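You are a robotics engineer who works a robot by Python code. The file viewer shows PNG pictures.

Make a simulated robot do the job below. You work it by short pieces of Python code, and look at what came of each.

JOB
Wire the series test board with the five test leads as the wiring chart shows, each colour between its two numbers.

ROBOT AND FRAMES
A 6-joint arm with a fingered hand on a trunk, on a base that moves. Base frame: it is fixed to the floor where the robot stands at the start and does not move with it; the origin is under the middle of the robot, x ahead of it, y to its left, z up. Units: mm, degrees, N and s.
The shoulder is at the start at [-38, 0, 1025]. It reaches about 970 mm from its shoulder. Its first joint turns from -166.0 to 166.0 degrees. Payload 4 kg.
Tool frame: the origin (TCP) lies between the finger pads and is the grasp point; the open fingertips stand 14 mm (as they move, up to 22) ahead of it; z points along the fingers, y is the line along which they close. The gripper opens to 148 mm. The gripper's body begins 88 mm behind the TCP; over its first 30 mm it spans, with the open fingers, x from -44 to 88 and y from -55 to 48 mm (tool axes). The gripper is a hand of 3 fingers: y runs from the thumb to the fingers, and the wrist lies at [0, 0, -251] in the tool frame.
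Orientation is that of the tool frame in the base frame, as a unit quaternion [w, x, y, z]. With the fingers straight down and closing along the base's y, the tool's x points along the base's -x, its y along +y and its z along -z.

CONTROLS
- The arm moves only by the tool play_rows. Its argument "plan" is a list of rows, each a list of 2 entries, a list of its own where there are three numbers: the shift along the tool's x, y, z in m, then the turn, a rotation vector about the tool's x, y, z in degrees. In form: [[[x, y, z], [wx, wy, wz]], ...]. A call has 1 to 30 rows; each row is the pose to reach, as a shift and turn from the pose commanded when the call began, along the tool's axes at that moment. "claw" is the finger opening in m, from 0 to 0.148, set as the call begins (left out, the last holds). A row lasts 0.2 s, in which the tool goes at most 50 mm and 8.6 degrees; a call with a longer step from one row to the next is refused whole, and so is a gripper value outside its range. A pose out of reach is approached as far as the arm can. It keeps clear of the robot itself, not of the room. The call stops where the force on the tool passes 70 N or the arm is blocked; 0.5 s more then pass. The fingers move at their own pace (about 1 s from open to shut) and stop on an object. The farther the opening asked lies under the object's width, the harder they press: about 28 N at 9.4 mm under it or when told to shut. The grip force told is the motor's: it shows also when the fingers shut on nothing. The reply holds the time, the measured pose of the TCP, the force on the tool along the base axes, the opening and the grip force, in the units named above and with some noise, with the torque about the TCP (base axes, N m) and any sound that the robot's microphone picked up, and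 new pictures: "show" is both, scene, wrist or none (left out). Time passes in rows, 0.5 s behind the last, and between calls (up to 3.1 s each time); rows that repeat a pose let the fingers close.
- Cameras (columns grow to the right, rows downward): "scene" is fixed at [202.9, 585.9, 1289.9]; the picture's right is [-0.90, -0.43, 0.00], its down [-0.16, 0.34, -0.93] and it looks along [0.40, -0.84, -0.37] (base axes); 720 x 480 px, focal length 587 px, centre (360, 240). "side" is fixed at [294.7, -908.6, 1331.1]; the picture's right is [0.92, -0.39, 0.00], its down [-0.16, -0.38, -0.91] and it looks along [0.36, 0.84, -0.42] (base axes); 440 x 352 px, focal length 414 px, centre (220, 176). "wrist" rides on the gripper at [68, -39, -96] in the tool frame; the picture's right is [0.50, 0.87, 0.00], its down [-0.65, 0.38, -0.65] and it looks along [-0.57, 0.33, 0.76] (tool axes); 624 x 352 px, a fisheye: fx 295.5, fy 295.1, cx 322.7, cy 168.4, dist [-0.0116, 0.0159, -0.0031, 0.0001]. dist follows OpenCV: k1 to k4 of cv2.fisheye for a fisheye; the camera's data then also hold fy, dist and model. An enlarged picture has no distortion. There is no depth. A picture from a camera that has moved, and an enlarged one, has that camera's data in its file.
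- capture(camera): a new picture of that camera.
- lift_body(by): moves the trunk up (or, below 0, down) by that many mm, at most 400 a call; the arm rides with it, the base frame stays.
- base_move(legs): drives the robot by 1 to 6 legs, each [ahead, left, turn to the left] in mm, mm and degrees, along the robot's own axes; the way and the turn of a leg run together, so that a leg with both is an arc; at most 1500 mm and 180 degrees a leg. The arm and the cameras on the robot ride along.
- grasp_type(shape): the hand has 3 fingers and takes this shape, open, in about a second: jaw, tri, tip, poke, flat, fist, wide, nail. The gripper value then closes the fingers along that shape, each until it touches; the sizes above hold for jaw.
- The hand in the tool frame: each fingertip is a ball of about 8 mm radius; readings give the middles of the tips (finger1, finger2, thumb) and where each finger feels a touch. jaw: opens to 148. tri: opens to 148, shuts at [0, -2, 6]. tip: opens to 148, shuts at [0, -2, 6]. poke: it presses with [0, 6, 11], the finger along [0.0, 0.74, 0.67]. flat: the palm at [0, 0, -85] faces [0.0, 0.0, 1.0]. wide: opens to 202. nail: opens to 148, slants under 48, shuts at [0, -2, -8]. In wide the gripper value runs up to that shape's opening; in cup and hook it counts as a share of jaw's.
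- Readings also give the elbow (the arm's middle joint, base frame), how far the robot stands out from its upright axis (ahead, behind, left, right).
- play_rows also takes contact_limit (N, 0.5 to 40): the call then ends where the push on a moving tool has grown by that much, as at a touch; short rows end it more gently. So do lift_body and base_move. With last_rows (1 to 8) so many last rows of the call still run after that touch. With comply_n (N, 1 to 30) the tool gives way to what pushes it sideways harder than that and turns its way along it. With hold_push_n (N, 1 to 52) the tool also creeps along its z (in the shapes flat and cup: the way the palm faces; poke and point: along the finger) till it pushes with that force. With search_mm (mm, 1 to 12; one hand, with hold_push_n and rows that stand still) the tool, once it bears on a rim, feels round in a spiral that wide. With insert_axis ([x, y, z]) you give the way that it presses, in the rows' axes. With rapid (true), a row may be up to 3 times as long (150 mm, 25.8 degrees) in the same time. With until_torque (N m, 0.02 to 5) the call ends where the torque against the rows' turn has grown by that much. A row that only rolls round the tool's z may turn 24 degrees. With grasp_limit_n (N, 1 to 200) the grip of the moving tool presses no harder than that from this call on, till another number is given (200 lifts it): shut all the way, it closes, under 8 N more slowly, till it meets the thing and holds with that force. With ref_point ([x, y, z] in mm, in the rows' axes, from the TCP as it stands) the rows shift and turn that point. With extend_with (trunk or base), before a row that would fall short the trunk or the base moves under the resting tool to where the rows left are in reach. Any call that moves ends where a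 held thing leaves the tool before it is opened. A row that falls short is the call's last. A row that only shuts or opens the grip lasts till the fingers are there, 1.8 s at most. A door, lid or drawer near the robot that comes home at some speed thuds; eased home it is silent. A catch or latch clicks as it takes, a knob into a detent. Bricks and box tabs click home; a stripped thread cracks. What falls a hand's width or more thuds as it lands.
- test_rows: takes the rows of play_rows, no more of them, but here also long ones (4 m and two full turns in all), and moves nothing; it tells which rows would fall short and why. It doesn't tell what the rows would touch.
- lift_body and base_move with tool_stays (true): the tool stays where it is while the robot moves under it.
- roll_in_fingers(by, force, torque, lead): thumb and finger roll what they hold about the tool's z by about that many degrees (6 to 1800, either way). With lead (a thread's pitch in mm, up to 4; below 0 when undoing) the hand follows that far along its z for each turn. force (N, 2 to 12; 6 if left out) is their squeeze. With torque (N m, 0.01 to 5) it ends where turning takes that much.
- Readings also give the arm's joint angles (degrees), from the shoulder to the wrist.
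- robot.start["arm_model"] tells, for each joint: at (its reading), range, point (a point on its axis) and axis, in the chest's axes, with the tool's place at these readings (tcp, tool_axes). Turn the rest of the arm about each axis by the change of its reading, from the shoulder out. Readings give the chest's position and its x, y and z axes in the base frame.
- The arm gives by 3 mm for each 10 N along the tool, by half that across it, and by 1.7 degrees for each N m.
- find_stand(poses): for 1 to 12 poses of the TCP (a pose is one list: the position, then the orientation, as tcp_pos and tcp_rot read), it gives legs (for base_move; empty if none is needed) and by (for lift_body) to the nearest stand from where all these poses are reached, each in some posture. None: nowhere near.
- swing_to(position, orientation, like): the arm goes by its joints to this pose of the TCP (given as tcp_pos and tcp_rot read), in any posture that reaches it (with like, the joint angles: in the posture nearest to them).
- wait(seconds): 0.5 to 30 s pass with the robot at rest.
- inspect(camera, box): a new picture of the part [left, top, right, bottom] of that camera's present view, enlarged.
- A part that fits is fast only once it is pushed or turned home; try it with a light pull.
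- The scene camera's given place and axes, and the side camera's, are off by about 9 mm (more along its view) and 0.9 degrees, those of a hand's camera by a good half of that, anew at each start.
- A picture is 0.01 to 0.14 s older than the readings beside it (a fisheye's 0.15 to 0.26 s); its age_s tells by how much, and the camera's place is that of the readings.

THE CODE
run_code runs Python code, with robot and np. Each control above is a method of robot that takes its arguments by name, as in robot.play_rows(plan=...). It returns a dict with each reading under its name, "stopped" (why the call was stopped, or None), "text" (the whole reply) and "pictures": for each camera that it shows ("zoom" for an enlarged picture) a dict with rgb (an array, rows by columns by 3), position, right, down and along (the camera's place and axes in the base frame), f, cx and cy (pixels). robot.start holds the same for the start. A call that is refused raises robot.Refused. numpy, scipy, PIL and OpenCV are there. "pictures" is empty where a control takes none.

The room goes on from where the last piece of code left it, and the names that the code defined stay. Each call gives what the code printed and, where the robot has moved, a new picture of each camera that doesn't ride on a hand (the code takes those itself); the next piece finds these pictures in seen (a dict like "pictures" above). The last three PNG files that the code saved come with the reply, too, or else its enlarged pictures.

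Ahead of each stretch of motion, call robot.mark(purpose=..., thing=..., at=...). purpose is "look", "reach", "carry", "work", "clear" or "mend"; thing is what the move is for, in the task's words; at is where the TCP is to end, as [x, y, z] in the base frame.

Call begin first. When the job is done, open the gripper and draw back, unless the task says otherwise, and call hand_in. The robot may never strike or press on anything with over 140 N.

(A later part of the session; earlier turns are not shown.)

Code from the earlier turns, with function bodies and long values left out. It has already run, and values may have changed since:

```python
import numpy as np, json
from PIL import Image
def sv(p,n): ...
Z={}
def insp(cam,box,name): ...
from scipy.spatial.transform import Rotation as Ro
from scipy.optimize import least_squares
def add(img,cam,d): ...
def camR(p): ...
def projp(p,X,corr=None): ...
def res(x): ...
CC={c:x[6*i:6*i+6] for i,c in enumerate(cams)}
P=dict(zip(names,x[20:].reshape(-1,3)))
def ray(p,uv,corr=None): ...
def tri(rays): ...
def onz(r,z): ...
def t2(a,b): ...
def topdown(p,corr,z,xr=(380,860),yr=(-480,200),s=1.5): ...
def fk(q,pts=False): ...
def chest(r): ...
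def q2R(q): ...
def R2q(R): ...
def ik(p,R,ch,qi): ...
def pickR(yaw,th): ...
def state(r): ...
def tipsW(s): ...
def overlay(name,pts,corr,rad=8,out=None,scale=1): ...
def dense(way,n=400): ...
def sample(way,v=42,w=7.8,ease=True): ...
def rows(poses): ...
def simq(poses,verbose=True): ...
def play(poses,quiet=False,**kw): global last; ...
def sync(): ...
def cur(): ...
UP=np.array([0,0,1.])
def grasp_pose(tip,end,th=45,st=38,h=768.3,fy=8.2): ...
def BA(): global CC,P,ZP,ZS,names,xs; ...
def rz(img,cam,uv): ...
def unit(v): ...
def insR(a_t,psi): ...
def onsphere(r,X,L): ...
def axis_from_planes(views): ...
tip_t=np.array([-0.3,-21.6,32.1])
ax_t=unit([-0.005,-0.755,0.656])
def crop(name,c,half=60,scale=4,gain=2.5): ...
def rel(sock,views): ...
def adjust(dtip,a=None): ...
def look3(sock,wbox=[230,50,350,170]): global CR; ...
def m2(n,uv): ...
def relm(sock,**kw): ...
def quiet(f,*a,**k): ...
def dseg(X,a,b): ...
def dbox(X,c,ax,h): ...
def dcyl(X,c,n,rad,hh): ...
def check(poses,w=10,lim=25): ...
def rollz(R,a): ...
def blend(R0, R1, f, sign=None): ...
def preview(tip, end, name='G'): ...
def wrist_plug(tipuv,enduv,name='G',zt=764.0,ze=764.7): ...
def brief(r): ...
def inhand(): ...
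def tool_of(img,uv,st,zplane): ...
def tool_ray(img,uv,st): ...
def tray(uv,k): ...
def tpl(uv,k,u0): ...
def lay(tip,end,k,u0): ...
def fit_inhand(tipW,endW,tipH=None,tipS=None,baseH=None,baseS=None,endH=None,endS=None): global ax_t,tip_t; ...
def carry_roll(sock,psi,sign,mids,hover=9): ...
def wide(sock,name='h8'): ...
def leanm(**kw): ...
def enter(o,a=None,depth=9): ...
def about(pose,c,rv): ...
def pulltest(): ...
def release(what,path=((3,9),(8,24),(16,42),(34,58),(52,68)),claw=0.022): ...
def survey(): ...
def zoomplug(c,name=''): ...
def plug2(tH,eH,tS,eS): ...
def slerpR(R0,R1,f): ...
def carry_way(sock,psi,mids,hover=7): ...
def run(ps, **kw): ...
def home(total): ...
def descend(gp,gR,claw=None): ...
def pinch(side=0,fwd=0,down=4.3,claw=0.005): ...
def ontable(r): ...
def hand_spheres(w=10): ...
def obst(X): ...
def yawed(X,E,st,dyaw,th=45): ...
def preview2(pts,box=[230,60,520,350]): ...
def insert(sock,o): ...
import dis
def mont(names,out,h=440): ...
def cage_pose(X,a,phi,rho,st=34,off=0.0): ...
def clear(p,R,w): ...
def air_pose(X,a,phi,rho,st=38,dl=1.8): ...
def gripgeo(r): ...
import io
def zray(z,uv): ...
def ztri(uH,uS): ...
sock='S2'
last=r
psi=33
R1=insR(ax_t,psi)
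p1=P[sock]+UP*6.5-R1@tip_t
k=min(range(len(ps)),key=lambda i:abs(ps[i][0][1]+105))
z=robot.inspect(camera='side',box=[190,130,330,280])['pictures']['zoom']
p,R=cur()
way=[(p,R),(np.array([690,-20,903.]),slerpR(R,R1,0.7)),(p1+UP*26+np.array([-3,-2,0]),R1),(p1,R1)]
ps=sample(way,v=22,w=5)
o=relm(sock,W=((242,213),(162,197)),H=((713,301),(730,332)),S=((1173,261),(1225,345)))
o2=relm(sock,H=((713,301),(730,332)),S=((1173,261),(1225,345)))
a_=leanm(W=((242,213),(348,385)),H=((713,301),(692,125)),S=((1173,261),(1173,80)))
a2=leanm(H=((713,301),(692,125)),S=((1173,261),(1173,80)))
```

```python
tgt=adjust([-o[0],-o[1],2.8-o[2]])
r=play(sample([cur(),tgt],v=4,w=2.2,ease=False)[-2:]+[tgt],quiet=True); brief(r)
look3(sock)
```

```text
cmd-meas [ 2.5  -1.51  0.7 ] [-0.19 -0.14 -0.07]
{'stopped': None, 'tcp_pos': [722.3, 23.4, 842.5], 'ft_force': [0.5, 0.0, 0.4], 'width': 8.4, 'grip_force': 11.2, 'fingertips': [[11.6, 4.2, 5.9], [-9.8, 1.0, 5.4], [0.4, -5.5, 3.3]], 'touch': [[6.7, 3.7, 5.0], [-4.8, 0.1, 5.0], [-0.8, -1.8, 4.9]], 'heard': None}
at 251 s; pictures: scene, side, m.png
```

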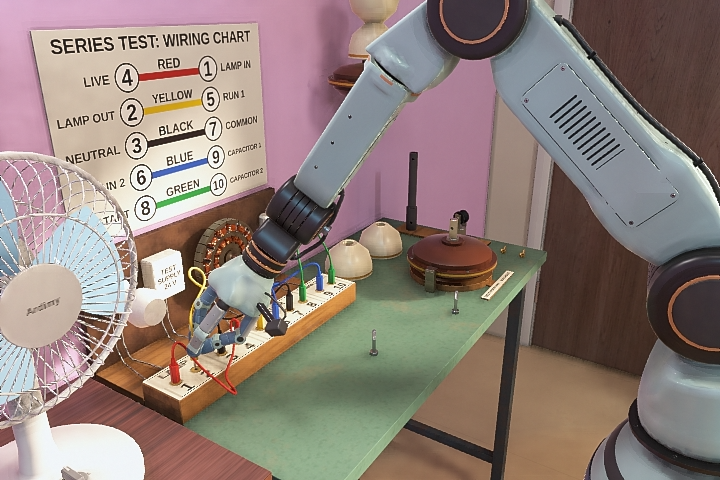

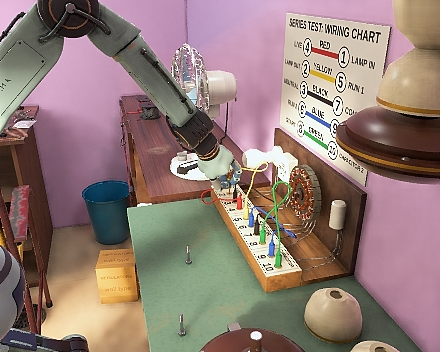

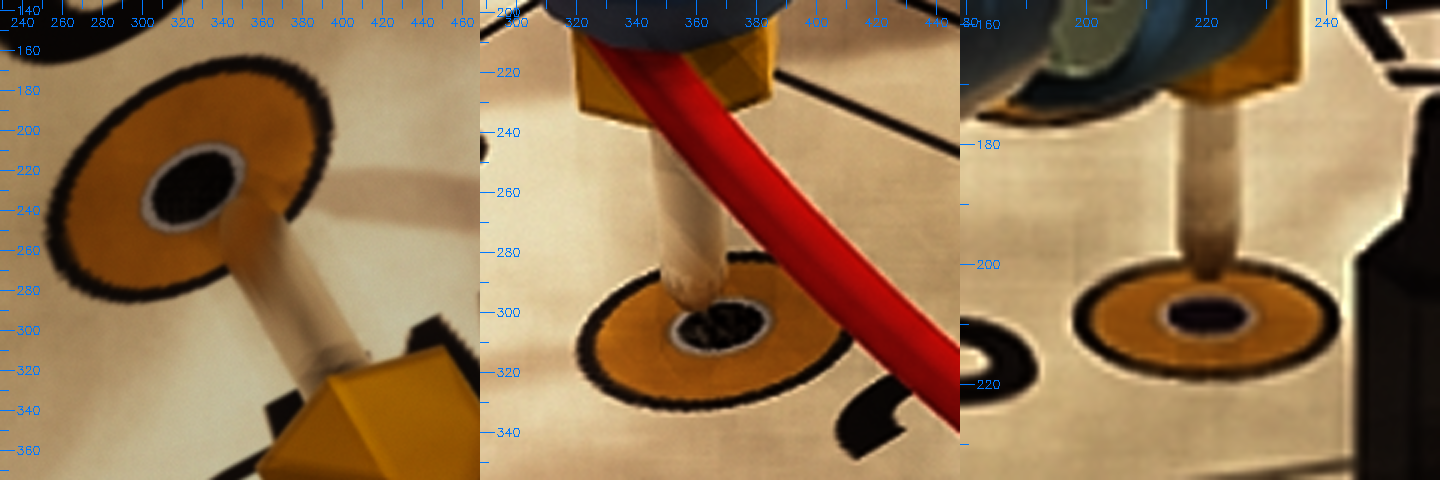

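```python
o=relm(sock,W=((236,200),(193,188)),H=((700,308),(720,326)),S=((1208,280),(1208,315)))
o2=relm(sock,H=((700,308),(720,326)),S=((1208,280),(1208,315)))
om=(o+o2)/2
robot.mark(purpose='work',thing='yellow test lead into socket 2',at=[float(v) for v in (np.array(last['tcp_pos'])-UP*19).round()])
z0=last['tcp_pos'][2]-om[2]
p,R=cur()
q1=p-np.array([om[0],om[1],0])*0.9
ps=[(q1-UP*d_,R) for d_ in (om[2]-1.8,om[2]+0.5,om[2]+3,om[2]+5.5,om[2]+8)]
r=play(ps,quiet=True,contact_limit=4.5,claw=0.0,grasp_limit_n=14); brief(r)
print('depth',z0-r['tcp_pos'][2])
look3(sock)
```

```text
offset (array([0.4 , 1.32, 1.88]), [0.3, 0.2, 0.2])
offset (array([0.44, 1.03, 1.9 ]), [0.1, 0.1])
cmd-meas [ 2.02 -0.87 -2.19] [-0.19 -0.14 -0.07]
{'stopped': None, 'tcp_pos': [722.4, 21.7, 835.5], 'ft_force': [-0.7, -0.3, 2.7], 'width': 8.1, 'grip_force': 14.0, 'fingertips': [[11.6, 4.2, 5.9], [-9.8, 1.0, 5.4], [0.4, -4.8, 3.0]], 'touch': [[6.9, 4.3, 6.7], [-5.1, 2.6, 5.2], [-1.7, -0.8, 5.4]], 'heard': None}
depth 5.1090088676630785
at 252 s; pictures: scene, side, m.png
```

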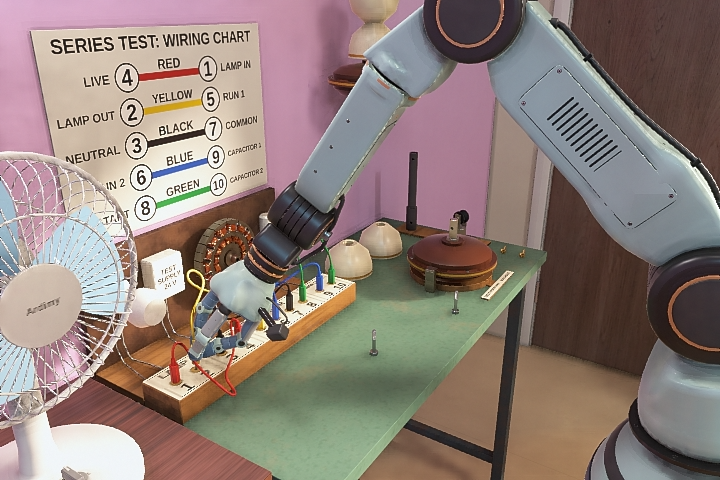

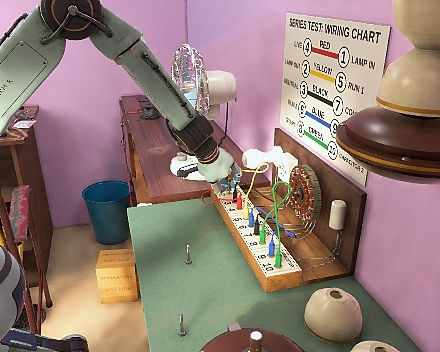

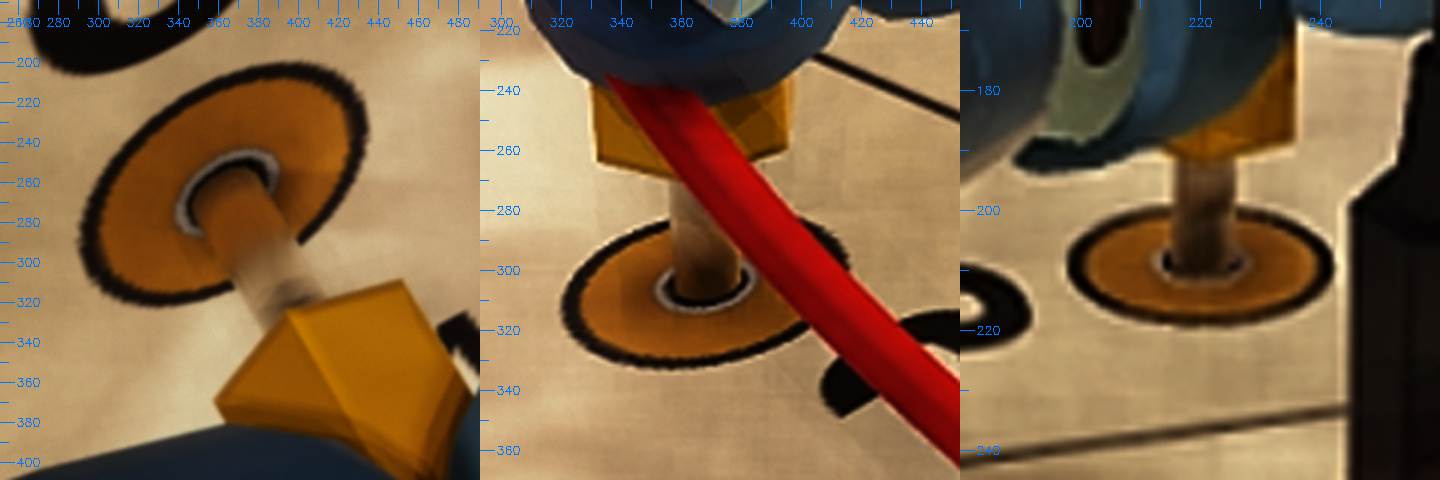

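```python
p,R=cur()
zs=list(np.arange(2,18.3,2.3))+[18.3]
r=play([(p-UP*z_,R) for z_ in zs],quiet=True,contact_limit=18,grasp_limit_n=22); brief(r)
print([l for l in r['text'].split('\n') if 'heard' in l])
wide(sock); look3(sock)
```

```text
cmd-meas [ 0.14 -0.04 -0.16] [0. 0. 0.]
{'stopped': 'stopped in row 3: the held thing left the tool; the commanded pose is now the measured one', 'tcp_pos': [722.8, 21.6, 832.0], 'ft_force': [-0.6, 0.5, 0.6], 'width': 6.0, 'grip_force': 21.9, 'fingertips': [[8.6, 2.8, 4.1], [-8.6, 1.1, 4.8], [-0.6, -3.1, 2.5]], 'touch': [[4.7, 2.6, 8.4], None, None], 'heard': None}
[]
at 254 s; pictures: scene, side, h8.png, m.png
```

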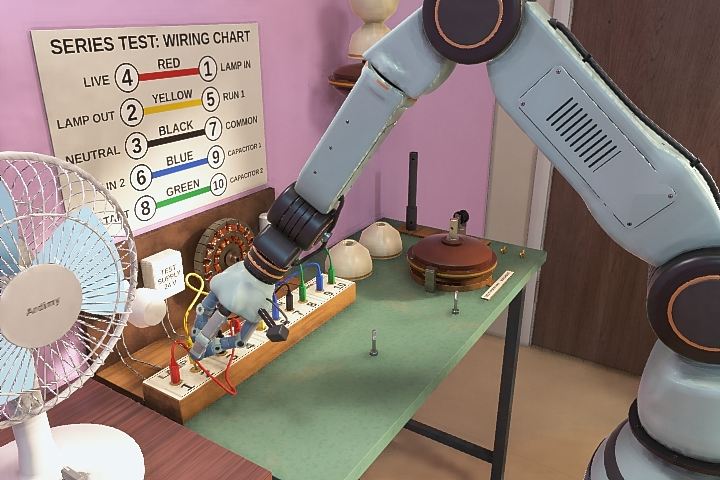

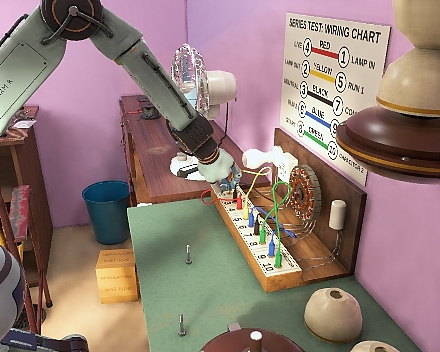

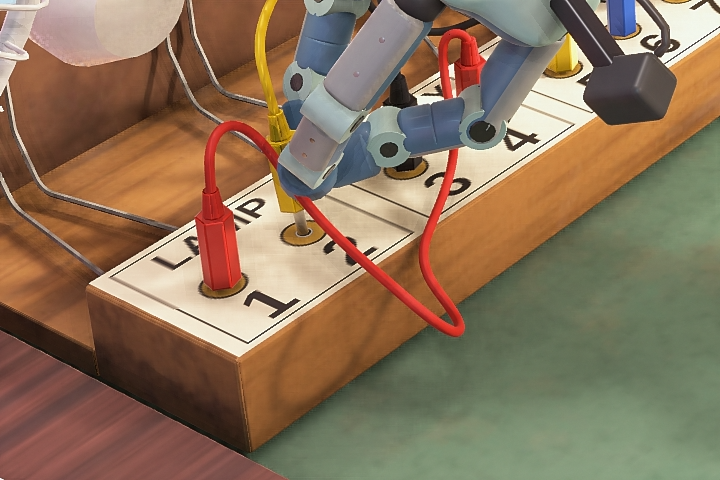

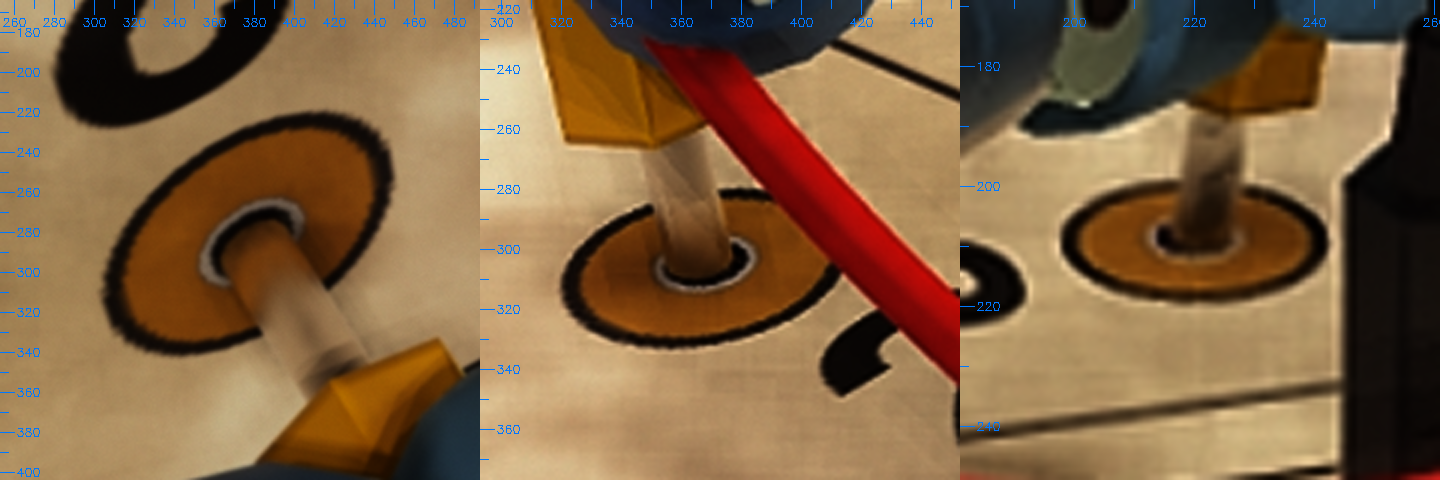

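```python
a_=leanm(W=((252,245),(338,368)),H=((698,268),(674,150)),S=((1202,245),(1216,118)))
a2=leanm(H=((698,268),(674,150)),S=((1202,245),(1216,118)))
print(a_,a2,np.degrees(np.arccos(-a_[2])))
inhand()
```

```text
axis [-0.09 -0.02 -1.  ] [1.31 1.13 0.02]
axis [-0.1  0.  -1. ] [1.14 0.84]
[-0.09 -0.02 -1.  ] [-0.1  0.  -1. ] 5.510468323855166
at 257 s; pictures: W.png, H.png, S.png
```

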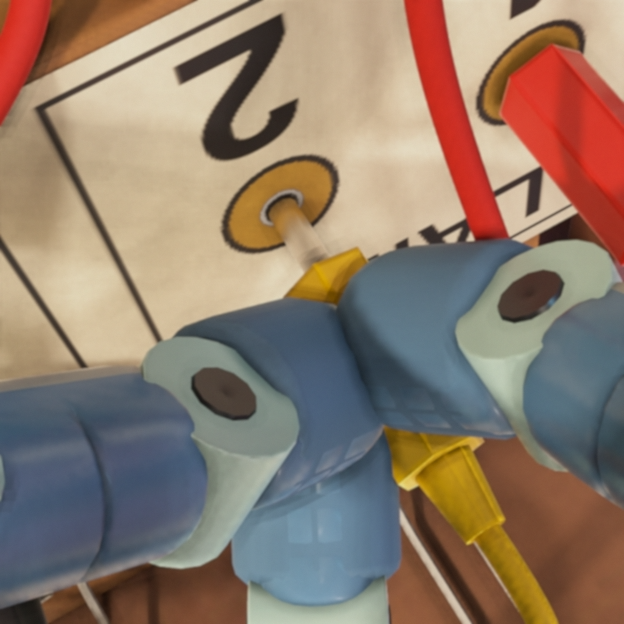

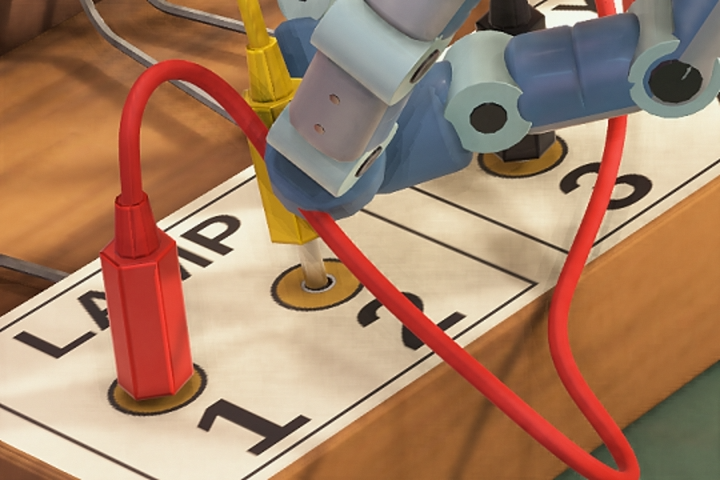

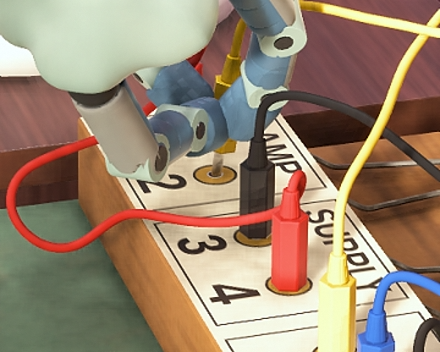

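```python
rr=robot.capture(camera='wrist'); print({k:v for k,v in rr.items() if k not in ('pictures','text')})
look3(sock)
Xs,Es=plug2((318,284),(258,43),(216*2,174*2),(235*2,57*2)) if False else (None,None)
b_=io.StringIO(); dis.dis(fit_inhand,file=b_); print(' | '.join(l.split('(')[-1].rstrip(')') for l in b_.getvalue().splitlines() if '(' in l)[:2500])
```

```text
{'stopped': None, 'taken': ''}
tipW | endW | tipH | tipS | baseH | baseS | endH | endS | s | state + NULL | last | s | baseH | baseS | endH | endS | endW | s | tipH | tipS | tipW | <code object f at 0x559ce16bb280, file "code52", line 5> | closure | f | least_squares + NULL | f | 0, -21, 32, 0, 0.83, 0, 0, 0 | o, o | x | v | v | None | 3 | tip_t | unit + NULL | v | 3 | np | sin + NULL|self | v | 4 | np | cos + NULL|self | v | 4 | ax_t | print + NULL | 'tip' | tip_t | 'axis' | ax_t | 'phi' | round + NULL | np | degrees + NULL|self | v | 4 | 1 | 'station' | round + NULL | np | array + NULL|self | 0, 2.2, 3.3 | tip_t | - | ax_t | @ | 1 | 'dw' | v | 5 | None | 'rms' | round + NULL | np | sqrt + NULL|self | np | mean + NULL|self | o | fun | 2 | ** | 2 | None | v | None | 3 | t | unit + NULL | v | 3 | np | sin + NULL|self | v | 4 | np | cos + NULL|self | v | 4 | a, v | 5 | 8 | dw | s | <code object <lambda> at 0x7fbbd76eb0f0, file "code52", line 6> | closure | Wd | r | r | list + NULL | projp + NULL | Z | 'W' | Wd | t | CC | 'wrist' | tipW | - | 2.0 | / | list + NULL | projp + NULL | Z | 'W' | Wd | t | 53.8 | a | * | - | CC | 'wrist' | endW | - | 3.0 | / | + | += | r | 'H' | tipH | 0 | 1.5 | 'S' | tipS | 0 | 1 | 'H' | baseH | 16 | 2.5 | 'S' | baseS | 16 | 1.5 | 'H' | endH | 53.8 | 2 | 'S' | endS | 53.8 | 1.2 | to L3 | n, uv | L, sg | uv | to L2 | to L1 | r | list + NULL | projp + NULL | Z | n | Wd | t, L | a | *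 | - | dw | + | CC | CAMOF | n | uv | - | sg | / | += | r | to L1 | r | list + NULL | dw | 1.2 | / | += | r | np | array + NULL|self | 0, 2.2, 3.3 | t | - | a | @ | k, t | k, a | * | + | c, r | append + NULL|self | c | 0 | s | 'tips' | None | 2 | 0 | mean + NULL|self | - | 0.7 | / | r | append + NULL|self | v | 3 | 0.06 | / | r | append + NULL|self | np | linalg | norm + NULL|self | c | np | array + NULL|self | 0, 2.2, 3.3 | - | 1 | None | 6.2 | - | 1.0 | / | np | array + NULL|self | r | s | 'p' | s | 'R' | q | @ | +
at 260 s; pictures: m.png
```

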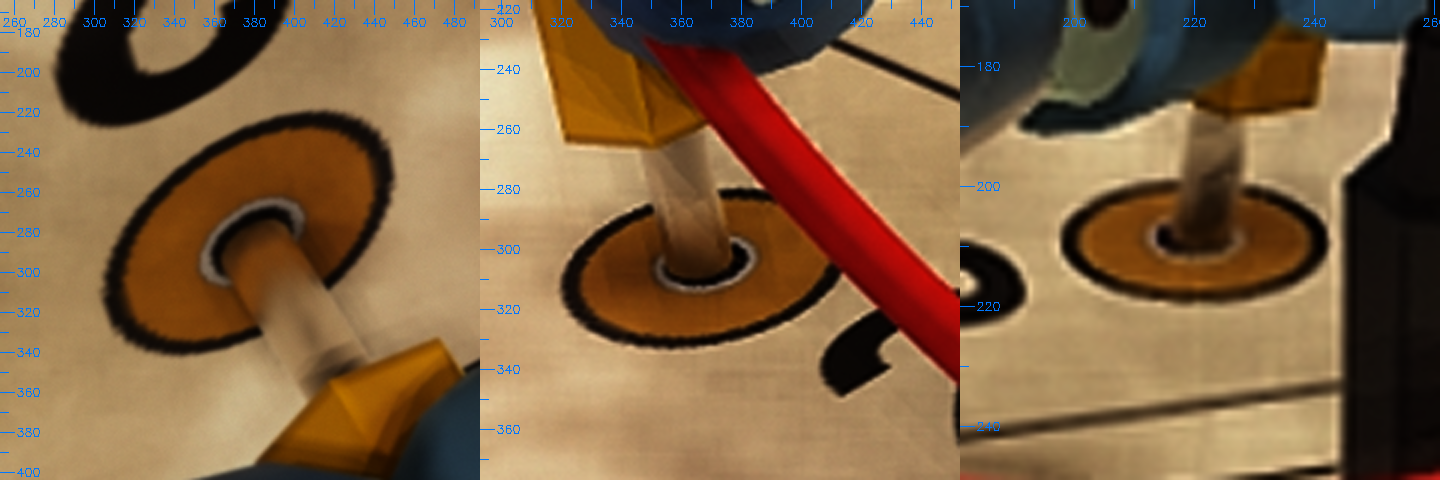

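```python
inhand()
pm=np.array(last['tcp_pos']); Rm=q2R(last['tcp_rot'])
def proj_err(v):
    Hh=v[:3]; ax=unit(np.array([v[3],v[4],1.])); L=v[5]; dw=v[6:9]
    Ee=Hh+ax*L
    r_=list((projp(Z['W'],Hh,CC['wrist'])-np.array([282,208]))/2)+list((projp(Z['W'],Ee,CC['wrist'])-np.array([485,533]))/3)
    r_+=list((projp(Z['H'],Hh+dw,CC['scene'])-np.array([318,284]))/1.5)+list((projp(Z['H'],Ee+dw,CC['scene'])-np.array([260,42]))/2)
    r_+=list((projp(Z['S'],Hh+dw,CC['side'])-np.array([216,174]))/1)+list((projp(Z['S'],Ee+dw,CC['side'])-np.array([235,57]))/1.2)
    r_+=list(dw/1.5)
    return np.array(r_)
so=least_squares(proj_err,np.r_[P['S2'],0.09,0.02,49.5,0,0,0]); print(so.x,np.sqrt(np.mean(so.fun**2)),P['S2'])
Hk=so.x[:3]; axu=unit(np.array([so.x[3],so.x[4],1.])); Lout=so.x[5]
print('depth',54-Lout,'lean',np.degrees(np.arccos(axu[2])))
for stn in (30,34,38):
    print(stn,Rm.T@(Hk+axu*(stn-(54-Lout))-pm))
def stand_pose(phi,psi,stn=34.5,off=0.5):
    R=insR(np.array([0,-np.sin(np.radians(phi)),np.cos(np.radians(phi))]),psi)
    c=Hk+UP*(stn-(54-Lout))
    return c-R@np.array([0,off,5.0]),R
for phi in (20,25,30):
    for psi in (25,33):
        g_,R_=stand_pose(phi,psi)
        print(phi,psi,g_,round(np.degrees(np.linalg.norm(Ro.from_matrix(R_@Rm.T).as_rotvec()))),clear(g_,R_,17)[0],clear(g_-UP*12,R_,17)[0])
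        check([cur(),(g_,R_),(g_-UP*12,R_)],17,-50)
```

```text
[729.72  30.63 799.86   0.15  -0.01  49.59  -0.13   0.83  -1.09] 0.423704735877751 [729.18  31.72 798.97]
depth 4.4119326078367465 lean 8.46490347779037
30 [ 0.55  6.7  13.86]
34 [-0.18  9.44 11.04]
38 [-0.91 12.18  8.21]
20 25 [727.74  29.7  834.47] 24 {'strip': 13.2, 'bulb': 20.9, 'plugS1': 1.9} {'strip': 1.2, 'bulb': 23.8, 'plugS1': -1.0, 'plugS3': 24.3}
n 3 qmin [  -6.   28.   92.   12.   20. -121.    0.] qmax [  0.  32. 107.  86.  28. -29.   0.] step [ 6.  2. 14. 75.  8. 92.  0.] 
 qend [ -5.7  31.6  92.7  12.3  26.5 -29.6   0. ]
{}
20 33 [727.89  29.44 834.47] 20 {'strip': 13.2, 'bulb': 15.1, 'plugS1': 4.4, 'plugS3': 22.7} {'strip': 1.2, 'bulb': 18.2, 'plugS1': 2.4, 'plugS3': 21.2}
n 3 qmin [  -5.   28.   91.   17.   20. -121.    0.] qmax [  0.  32. 107.  86.  30. -42.   0.] step [ 5.  3. 15. 69. 10. 79.  0.] 
 qend [ -4.5  32.2  91.5  17.9  29.  -43.    0. ]
{}
25 25 [727.39  29.54 834.26] 20 {'strip': 11.7, 'plugS1': 3.4} {'strip': -0.3, 'plugS1': 1.2, 'plugS3': 21.7}
n 3 qmin [  -5.   28.   97.   22.   19. -121.    0.] qmax [  0.  30. 107.  86.  21. -39.   0.] step [ 5.  1.  9. 65.  1. 82.  0.] 
 qend [ -4.9  30.2  97.4  23.1  19.4 -40.5   0. ]
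{}
25 33 [727.57  29.23 834.26] 15 {'strip': 11.7, 'bulb': 19.3, 'plugS1': 5.7, 'plugS3': 22.0} {'strip': -0.3, 'bulb': 22.2, 'plugS1': 3.4, 'plugS3': 21.2}
n 3 qmin [  -3.   28.   96.   29.   20. -121.    0.] qmax [  0.  31. 107.  86.  24. -54.   0.] step [ 4.  2. 11. 58.  4. 68.  0.] 
 qend [ -3.4  30.9  95.9  30.2  23.2 -55.6   0. ]
{}
30 25 [727.06  29.39 834.02] 17 {'strip': 10.3, 'plugS1': 4.6, 'plugS3': 23.6} {'strip': -1.7, 'plugS1': 2.7, 'plugS3': 19.1}
n 3 qmin [  -4.   28.  102.   41.   14. -121.    0.] qmax [  0.  29. 107.  86.  20. -58.   0.] step [ 5.  1.  5. 46.  5. 63.  0.] 
 qend [ -4.1  29.2 101.8  44.3  13.8 -62.1   0. ]
{}
30 33 [727.26  29.03 834.02] 11 {'strip': 10.3, 'bulb': 23.7, 'plugS1': 6.9, 'plugS3': 21.5} {'strip': -1.7, 'plugS1': 4.3, 'plugS3': 21.2}
n 3 qmin [  -2.   28.  100.   46.   19. -121.    0.] qmax [  0.  30. 107.  86.  20. -72.   0.] step [ 3.  1.  7. 40.  1. 50.  0.] 
 qend [ -2.3  30.1 100.   49.2  19.1 -75.    0. ]
{}
at 263 s; pictures: W.png, H.png, S.png
```

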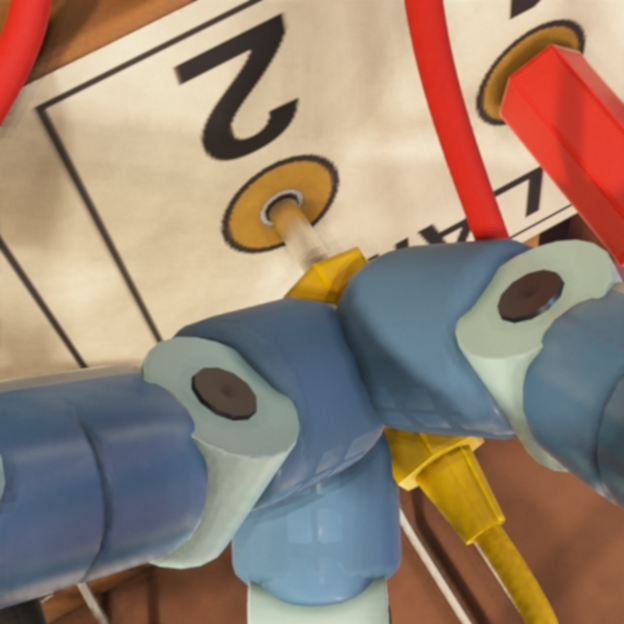

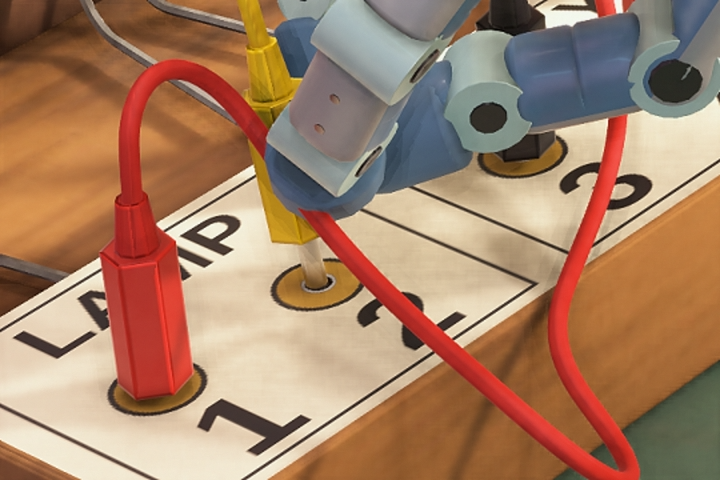

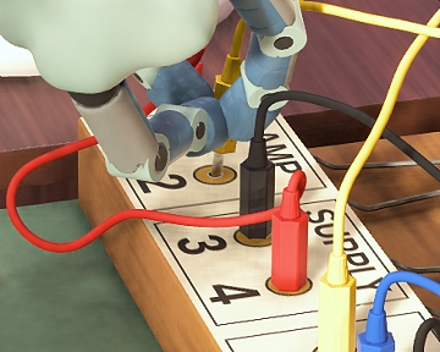

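```python
dep=54-Lout
R2=insR(np.array([0,-np.sin(np.radians(30)),np.cos(np.radians(30))]),35)
cpt=Hk+axu*(35.0-dep)
c0=Rm.T@(cpt-pm); c1=np.array([0,2.5,5.0])
p,R=cur(); dc=np.array([1.2,-0.5,0.0])
ps=[]
for f in (0.0,0.15,0.4,0.65,0.88,1.0,1.0):
    Rf=slerpR(R,R2,f); ps.append((cpt-Rf@(c0+(c1-c0)*f)+dc*min(1,f*2)+(p-pm)*(1-f),Rf))
print(c0,ps[0][0]-p,ps[-1][0]); check(ps,20,30)
robot.mark(purpose='mend',thing='yellow plug leaning in socket 2: grip it anew',at=[float(v) for v in ps[-1][0].round()])
r=play(ps,claw=0.020,grasp_limit_n=200,quiet=True,contact_limit=5); brief(r)
inhand()
```

```text
[-0.36 10.12 10.33] [0. 0. 0.] [731.59  27.12 833.19]
n 7 qmin [  -2.   28.   98.   46.   19. -121.    0.] qmax [  0.  30. 107.  86.  22. -74.   0.] step [ 1.  0.  2. 11.  1. 13.  0.] 
 qend [ -1.7  29.6  98.4  46.4  21.9 -74.    0. ]
{'strip': (5.7, 'finger', 0), 'bulb': (20.3, 'finger', 5), 'plugS1': (5.8, 'finger', 5), 'plugS3': (14.0, 'finger', 0)}
cmd-meas [ 1.19  0.02 -2.51] [-0.28  0.09 -0.01]
{'stopped': None, 'tcp_pos': [730.4, 27.1, 835.7], 'ft_force': [-0.8, -0.9, 0.6], 'width': 19.7, 'grip_force': 0.1, 'fingertips': [[14.6, 9.2, 6.2], [-16.7, 9.1, 6.0], [-0.3, -18.4, 5.8]], 'touch': None, 'heard': None}
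at 266 s; pictures: scene, side, W.png, H.png, S.png
```

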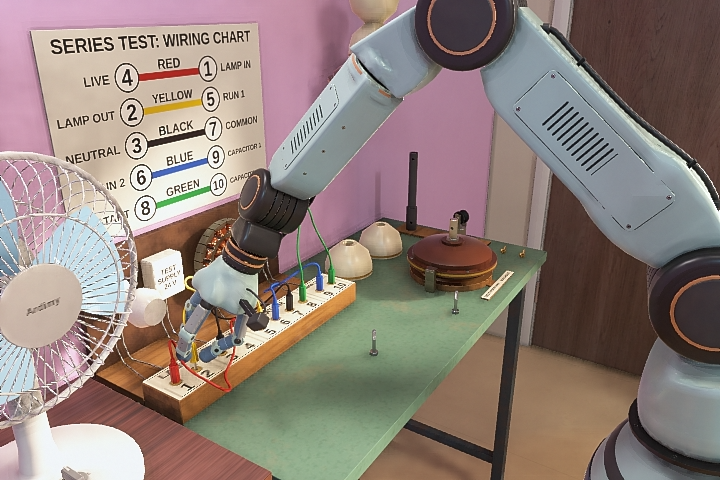

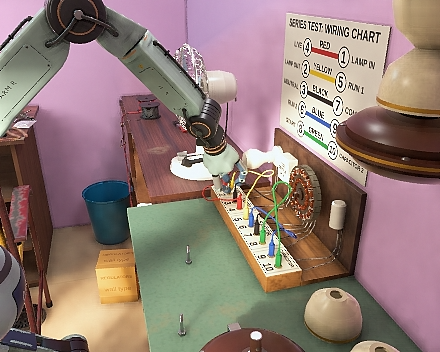

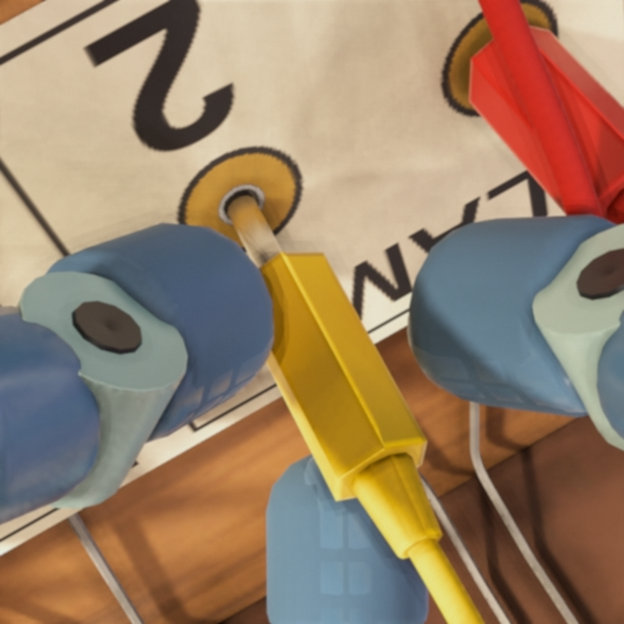

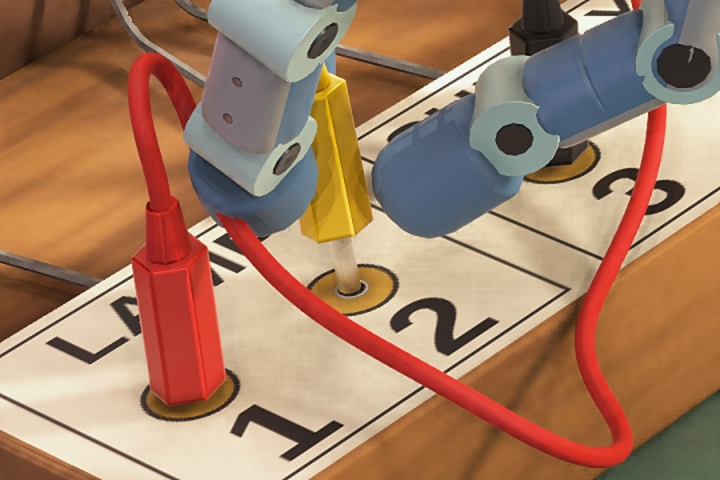

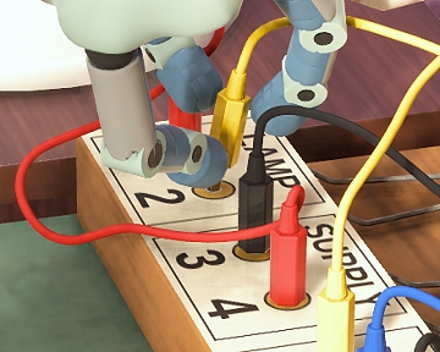

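```python
pm=np.array(last['tcp_pos']); Rm=q2R(last['tcp_rot'])
def proj_err(v):
    Hh=v[:3]; ax=unit(np.array([v[3],v[4],1.])); L=v[5]; dw=v[6:9]
    Ee=Hh+ax*L
    r_=list((projp(Z['W'],Hh,CC['wrist'])-np.array([242,208]))/2)+list((projp(Z['W'],Ee,CC['wrist'])-np.array([423,548]))/3)
    r_+=list((projp(Z['H'],Hh+dw,CC['scene'])-np.array([351,288]))/1.5)+list((projp(Z['H'],Ee-ax*38+dw,CC['scene'])-np.array([337,225]))/4)
    r_+=list((projp(Z['S'],Hh+dw,CC['side'])-np.array([213,188]))/1)+list((projp(Z['S'],Ee+dw,CC['side'])-np.array([239,72]))/1.2)
    r_+=list(dw/1.5)
    return np.array(r_)
so=least_squares(proj_err,np.r_[P['S2'],0.09,0.02,49.5,0,0,0]); print(so.x,np.sqrt(np.mean(so.fun**2)))
Hk=so.x[:3]; axu=unit(np.array([so.x[3],so.x[4],1.])); Lout=so.x[5]; dep=54-Lout
print('depth',dep,'lean',np.degrees(np.arccos(axu[2])))
for stn in (26,30,34,38,44):
    print(stn,Rm.T@(Hk+axu*(stn-dep)-pm))
tip_t=Rm.T@(Hk-axu*dep-pm); ax_t=-Rm.T@axu; print('phi',np.degrees(np.arctan2(-ax_t[1],ax_t[2])))
gripgeo(last)
```

```text
[729.57  29.69 800.56   0.18  -0.06  50.26  -0.36   1.92  -1.33] 0.5032042673476607
depth 3.741406754331308 lean 10.766724007802072
26 [-0.83 -3.89 13.09]
30 [-1.42 -1.54  9.91]
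34 [-2.02  0.82  6.73]
38 [-2.61  3.17  3.56]
44 [-3.5   6.7  -1.21]
phi 36.54560852455527
Traceback (most recent call last):
  File "code188", line 16, in <module>
    gripgeo(last)
    ~~~~~~~^^^^^^
  File "code121", line 4, in gripgeo
    for nm,arr in (('tip',r['fingertips']),('touch',r['touch'] or [])):
                                                    ~^^^^^^^^^
KeyError: 'touch'
at 266 s; pictures: none, as the robot has not moved
```

```python
p,R=cur()
r=play([(p,R),(p-UP*0.5,R),(p-UP*1.0,R),(p-UP*1.2,R)],claw=0.0,grasp_limit_n=9,quiet=True); brief(r)
inhand()
```

```text
cmd-meas [ 1.59  0.32 -3.31] [-0.28  0.09 -0.01]
{'stopped': None, 'tcp_pos': [730.0, 26.8, 835.3], 'ft_force': [-2.8, -1.7, 1.5], 'width': 6.5, 'grip_force': 9.4, 'fingertips': [[10.1, 6.0, 6.5], [-11.0, 5.9, 6.3], [0.0, -11.9, 6.5]], 'touch': [[5.3, 2.7, 4.4], [-6.9, 3.8, 3.8], [0.4, -7.0, 8.2]], 'heard': None}
at 271 s; pictures: scene, side, W.png, H.png, S.png
```

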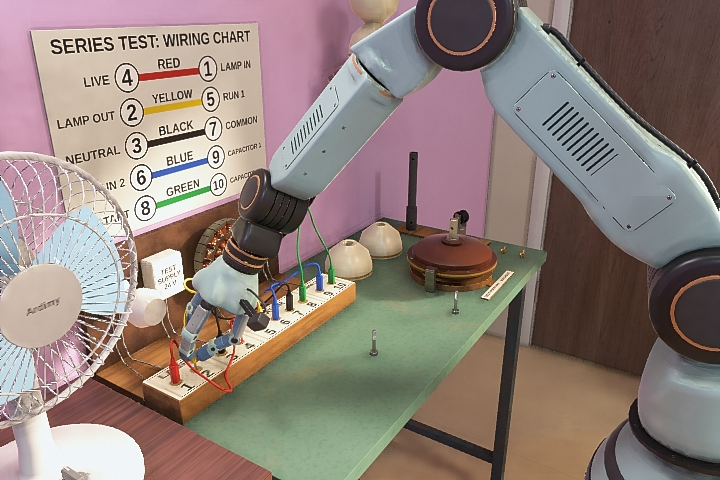

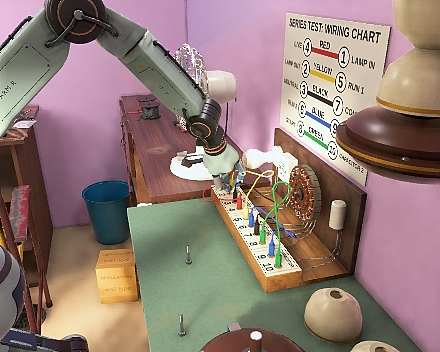

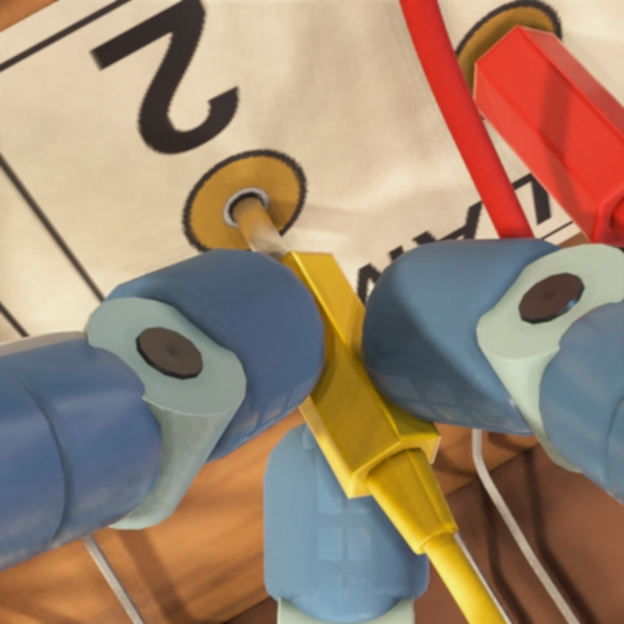

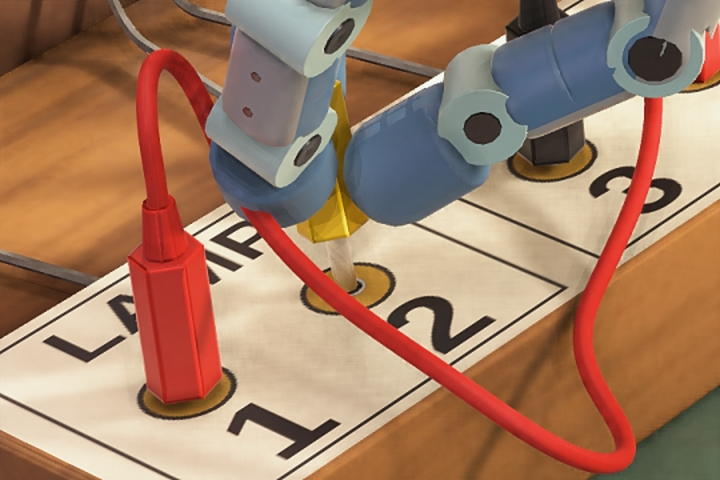

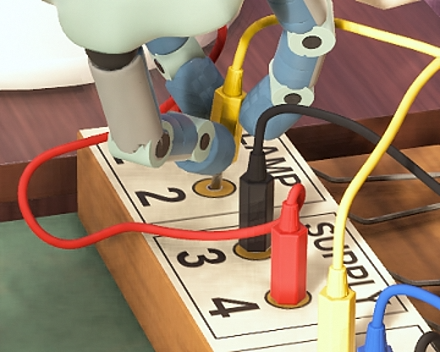

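```python
def standfit(hW,eW,hH,bH,hS,eS):
    def f_(v):
        Hh=v[:3]; ax=unit(np.array([v[3],v[4],1.])); L=v[5]; dw=v[6:9]; Ee=Hh+ax*L
        r_=list((projp(Z['W'],Hh,CC['wrist'])-np.array(hW))/2)+list((projp(Z['W'],Ee,CC['wrist'])-np.array(eW))/3)
        r_+=list((projp(Z['H'],Hh+dw,CC['scene'])-np.array(hH))/1.5)+list((projp(Z['H'],Ee-ax*38+dw,CC['scene'])-np.array(bH))/4)
        r_+=list((projp(Z['S'],Hh+dw,CC['side'])-np.array(hS))/1)+list((projp(Z['S'],Ee+dw,CC['side'])-np.array(eS))/1.2)
        return np.array(r_+list(dw/1.5))
    so=least_squares(f_,np.r_[P['S2'],0.09,0.02,49.5,0,0,0]); print(so.x,np.sqrt(np.mean(so.fun**2)))
    ax=unit(np.array([so.x[3],so.x[4],1.])); print('depth',54-so.x[5],'lean',np.degrees(np.arccos(ax[2])))
    return so.x[:3],ax,54-so.x[5]
Hk,axu,dep=standfit((247,209),(441,543),(348,288),(333,226),(215,188),(237,68))
pm=np.array(last['tcp_pos']); Rm=q2R(last['tcp_rot'])
tip_t=Rm.T@(Hk-axu*dep-pm); ax_t=-Rm.T@axu; print(tip_t,'phi',np.degrees(np.arctan2(-ax_t[1],ax_t[2])))
gripgeo(last)
```

```text
[729.88  29.65 799.95   0.16  -0.03  50.9   -0.36   1.71  -1.3 ] 0.43302405489399154
depth 3.0992159114068514 lean 9.269442771499712
[  2.63 -18.32  33.79] phi 36.8442413045937
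tip lat 11.4 up -3.1 station 35.4
tip lat -9.5 up -2.9 station 37.8
tip lat 0.2 up 11.2 station 25.8
touch lat 6.6 up 0.8 station 35.6
touch lat -5.4 up 0.3 station 38.1
touch lat 0.8 up 6.3 station 27.3
at 271 s; pictures: none, as the robot has not moved
```

```python
p,R=cur()
rv=np.cross(axu,UP); rv=unit(rv)*np.arcsin(np.linalg.norm(rv))
g=Hk+axu*(32-dep); gt=Hk+UP*(32-dep)
ps=[]
for f in (0.25,0.5,0.75,1.0,1.0):
    Q=Ro.from_rotvec(rv*0.5*f).as_matrix()
    ps.append((g+(gt-g)*f+Q@(p-g)-UP*2.0*f,Q@R))
print(ps[-1][0]-p)
robot.mark(purpose='mend',thing='yellow plug leaning in socket 2: straighten it',at=[float(v) for v in ps[-1][0].round()])
r=play(ps,quiet=True,contact_limit=7); brief(r)
inhand()
```

```text
[-4.86  0.83 -1.84]
cmd-meas [ 0.43 -0.35 -3.05] [ 0.1  -0.14  0.03]
{'stopped': None, 'tcp_pos': [726.3, 28.3, 833.2], 'ft_force': [-1.1, -2.0, 0.9], 'width': 6.3, 'grip_force': 8.7, 'fingertips': [[10.1, 6.0, 6.5], [-10.4, 6.7, 5.8], [-0.2, -11.0, 5.7]], 'touch': [[6.0, 3.4, 4.3], [-6.7, 3.9, 4.4], [0.4, -7.4, 9.3]], 'heard': None}
at 272 s; pictures: scene, side, W.png, H.png, S.png
```

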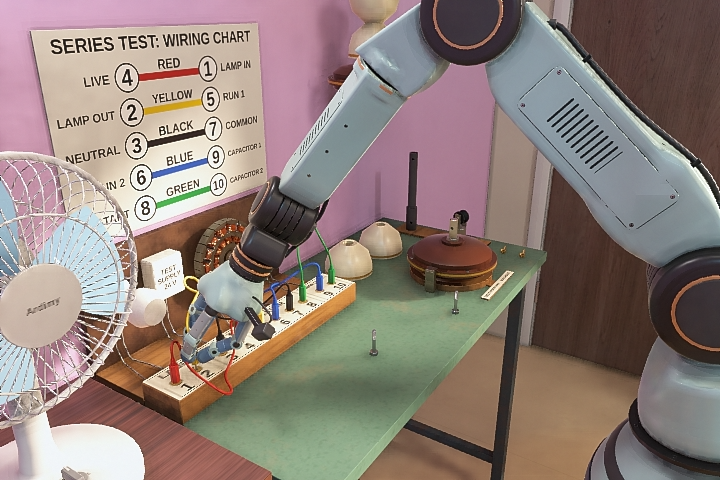

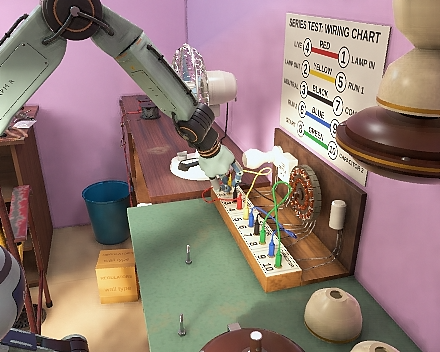

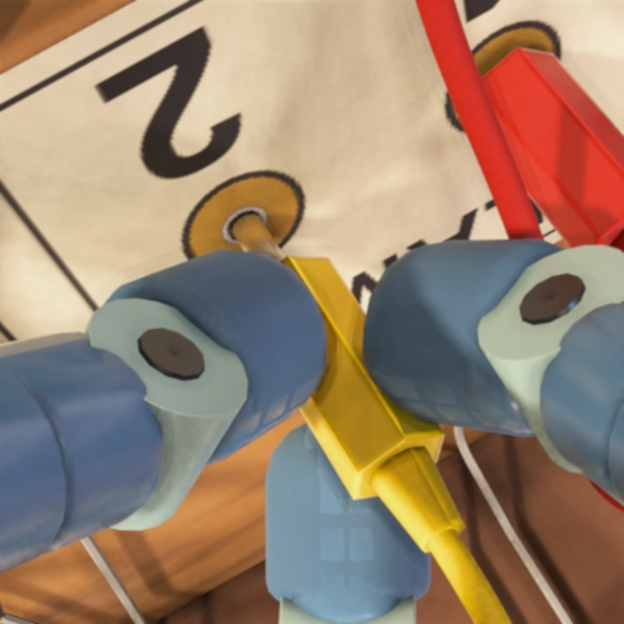

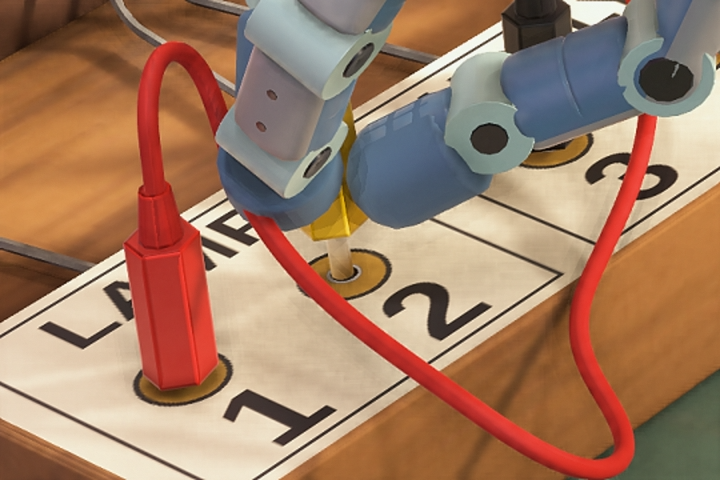

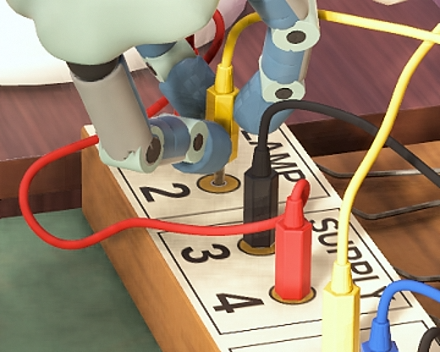

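```python
Hk,axu,dep=standfit((246,227),(446,539),(344,274),(335,225),(219,183),(224,66))
pm=np.array(last['tcp_pos']); Rm=q2R(last['tcp_rot'])
tip_t=Rm.T@(Hk-axu*dep-pm); ax_t=-Rm.T@axu; print(tip_t,'phi',np.degrees(np.arctan2(-ax_t[1],ax_t[2])))
gripgeo(last)
look3(sock)
```

```text
[728.42  29.66 800.06   0.05   0.03  49.1    0.91   1.81  -1.25] 0.5576540269445792
depth 4.897831880040904 lean 3.4284367540305336
[  2.08 -18.89  33.02] phi 36.56152899726027
tip lat 10.2 up -4.2 station 35.6
tip lat -10.2 up -4.3 station 37.8
tip lat -0.7 up 9.9 station 26.7
touch lat 6.1 up -0.8 station 36.0
touch lat -6.6 up -1.3 station 37.0
touch lat -0.1 up 4.9 station 25.9
at 272 s; pictures: m.png
```

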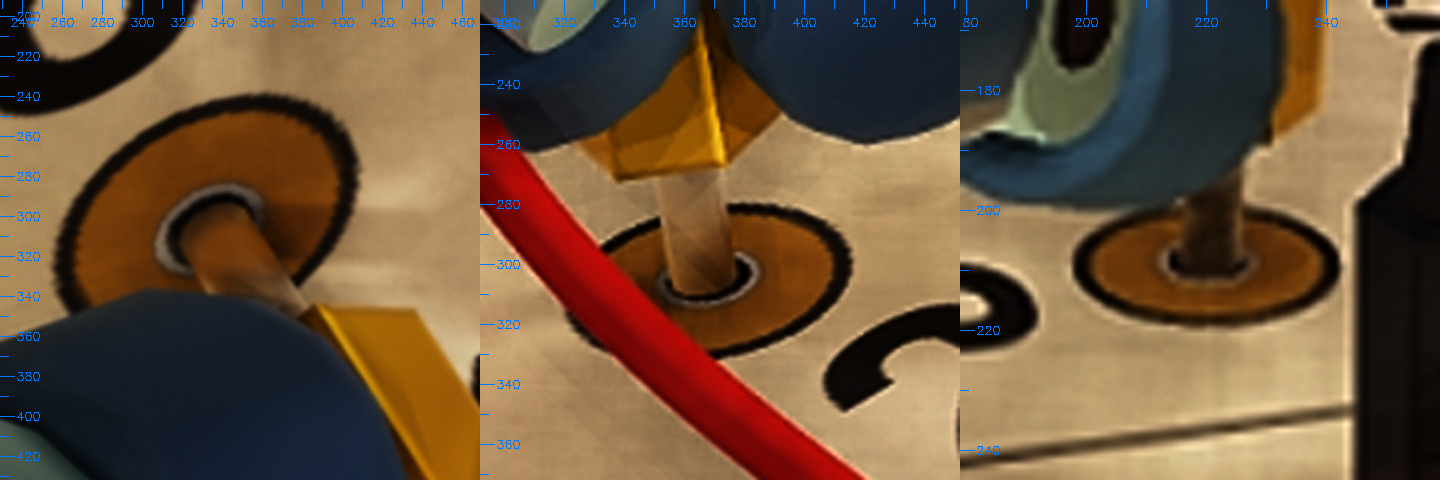

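```python
a2=leanm(H=((703,285),(690,178)),S=((1212,265),(1217,180)))
p,R=cur()
robot.mark(purpose='work',thing='yellow test lead into socket 2',at=[float(v) for v in (np.array(last['tcp_pos'])-UP*12).round()])
zs=[1.5,3.5,5.8,8.1,10.4,12.7,15,17]
sh=np.array([-1.0,0,0])
r=play([(p+sh*min(1,(i+1)/2)-UP*z_,R) for i,z_ in enumerate(zs)],quiet=True,contact_limit=18,grasp_limit_n=24); brief(r)
print([l for l in r['text'].split('\n') if 'heard' in l])
wide(sock); look3(sock)
```

```text
axis [-0.03  0.03 -1.  ] [1.16 0.81]
cmd-meas [ 1.33  0.45 -6.25] [ 0.13 -0.07  0.16]
{'stopped': None, 'tcp_pos': [724.4, 27.5, 819.4], 'ft_force': [-2.8, 0.1, 11.3], 'width': 6.5, 'grip_force': 24.3, 'fingertips': [[8.9, 7.6, 5.9], [-10.0, 6.8, 6.8], [0.3, -8.9, 5.5]], 'touch': [[4.9, 4.3, 5.0], [-6.0, 5.2, 4.4], [0.2, -4.5, 6.5]], 'heard': 'snap'}
['heard: snap']
at 274 s; pictures: scene, side, h8.png, m.png
```

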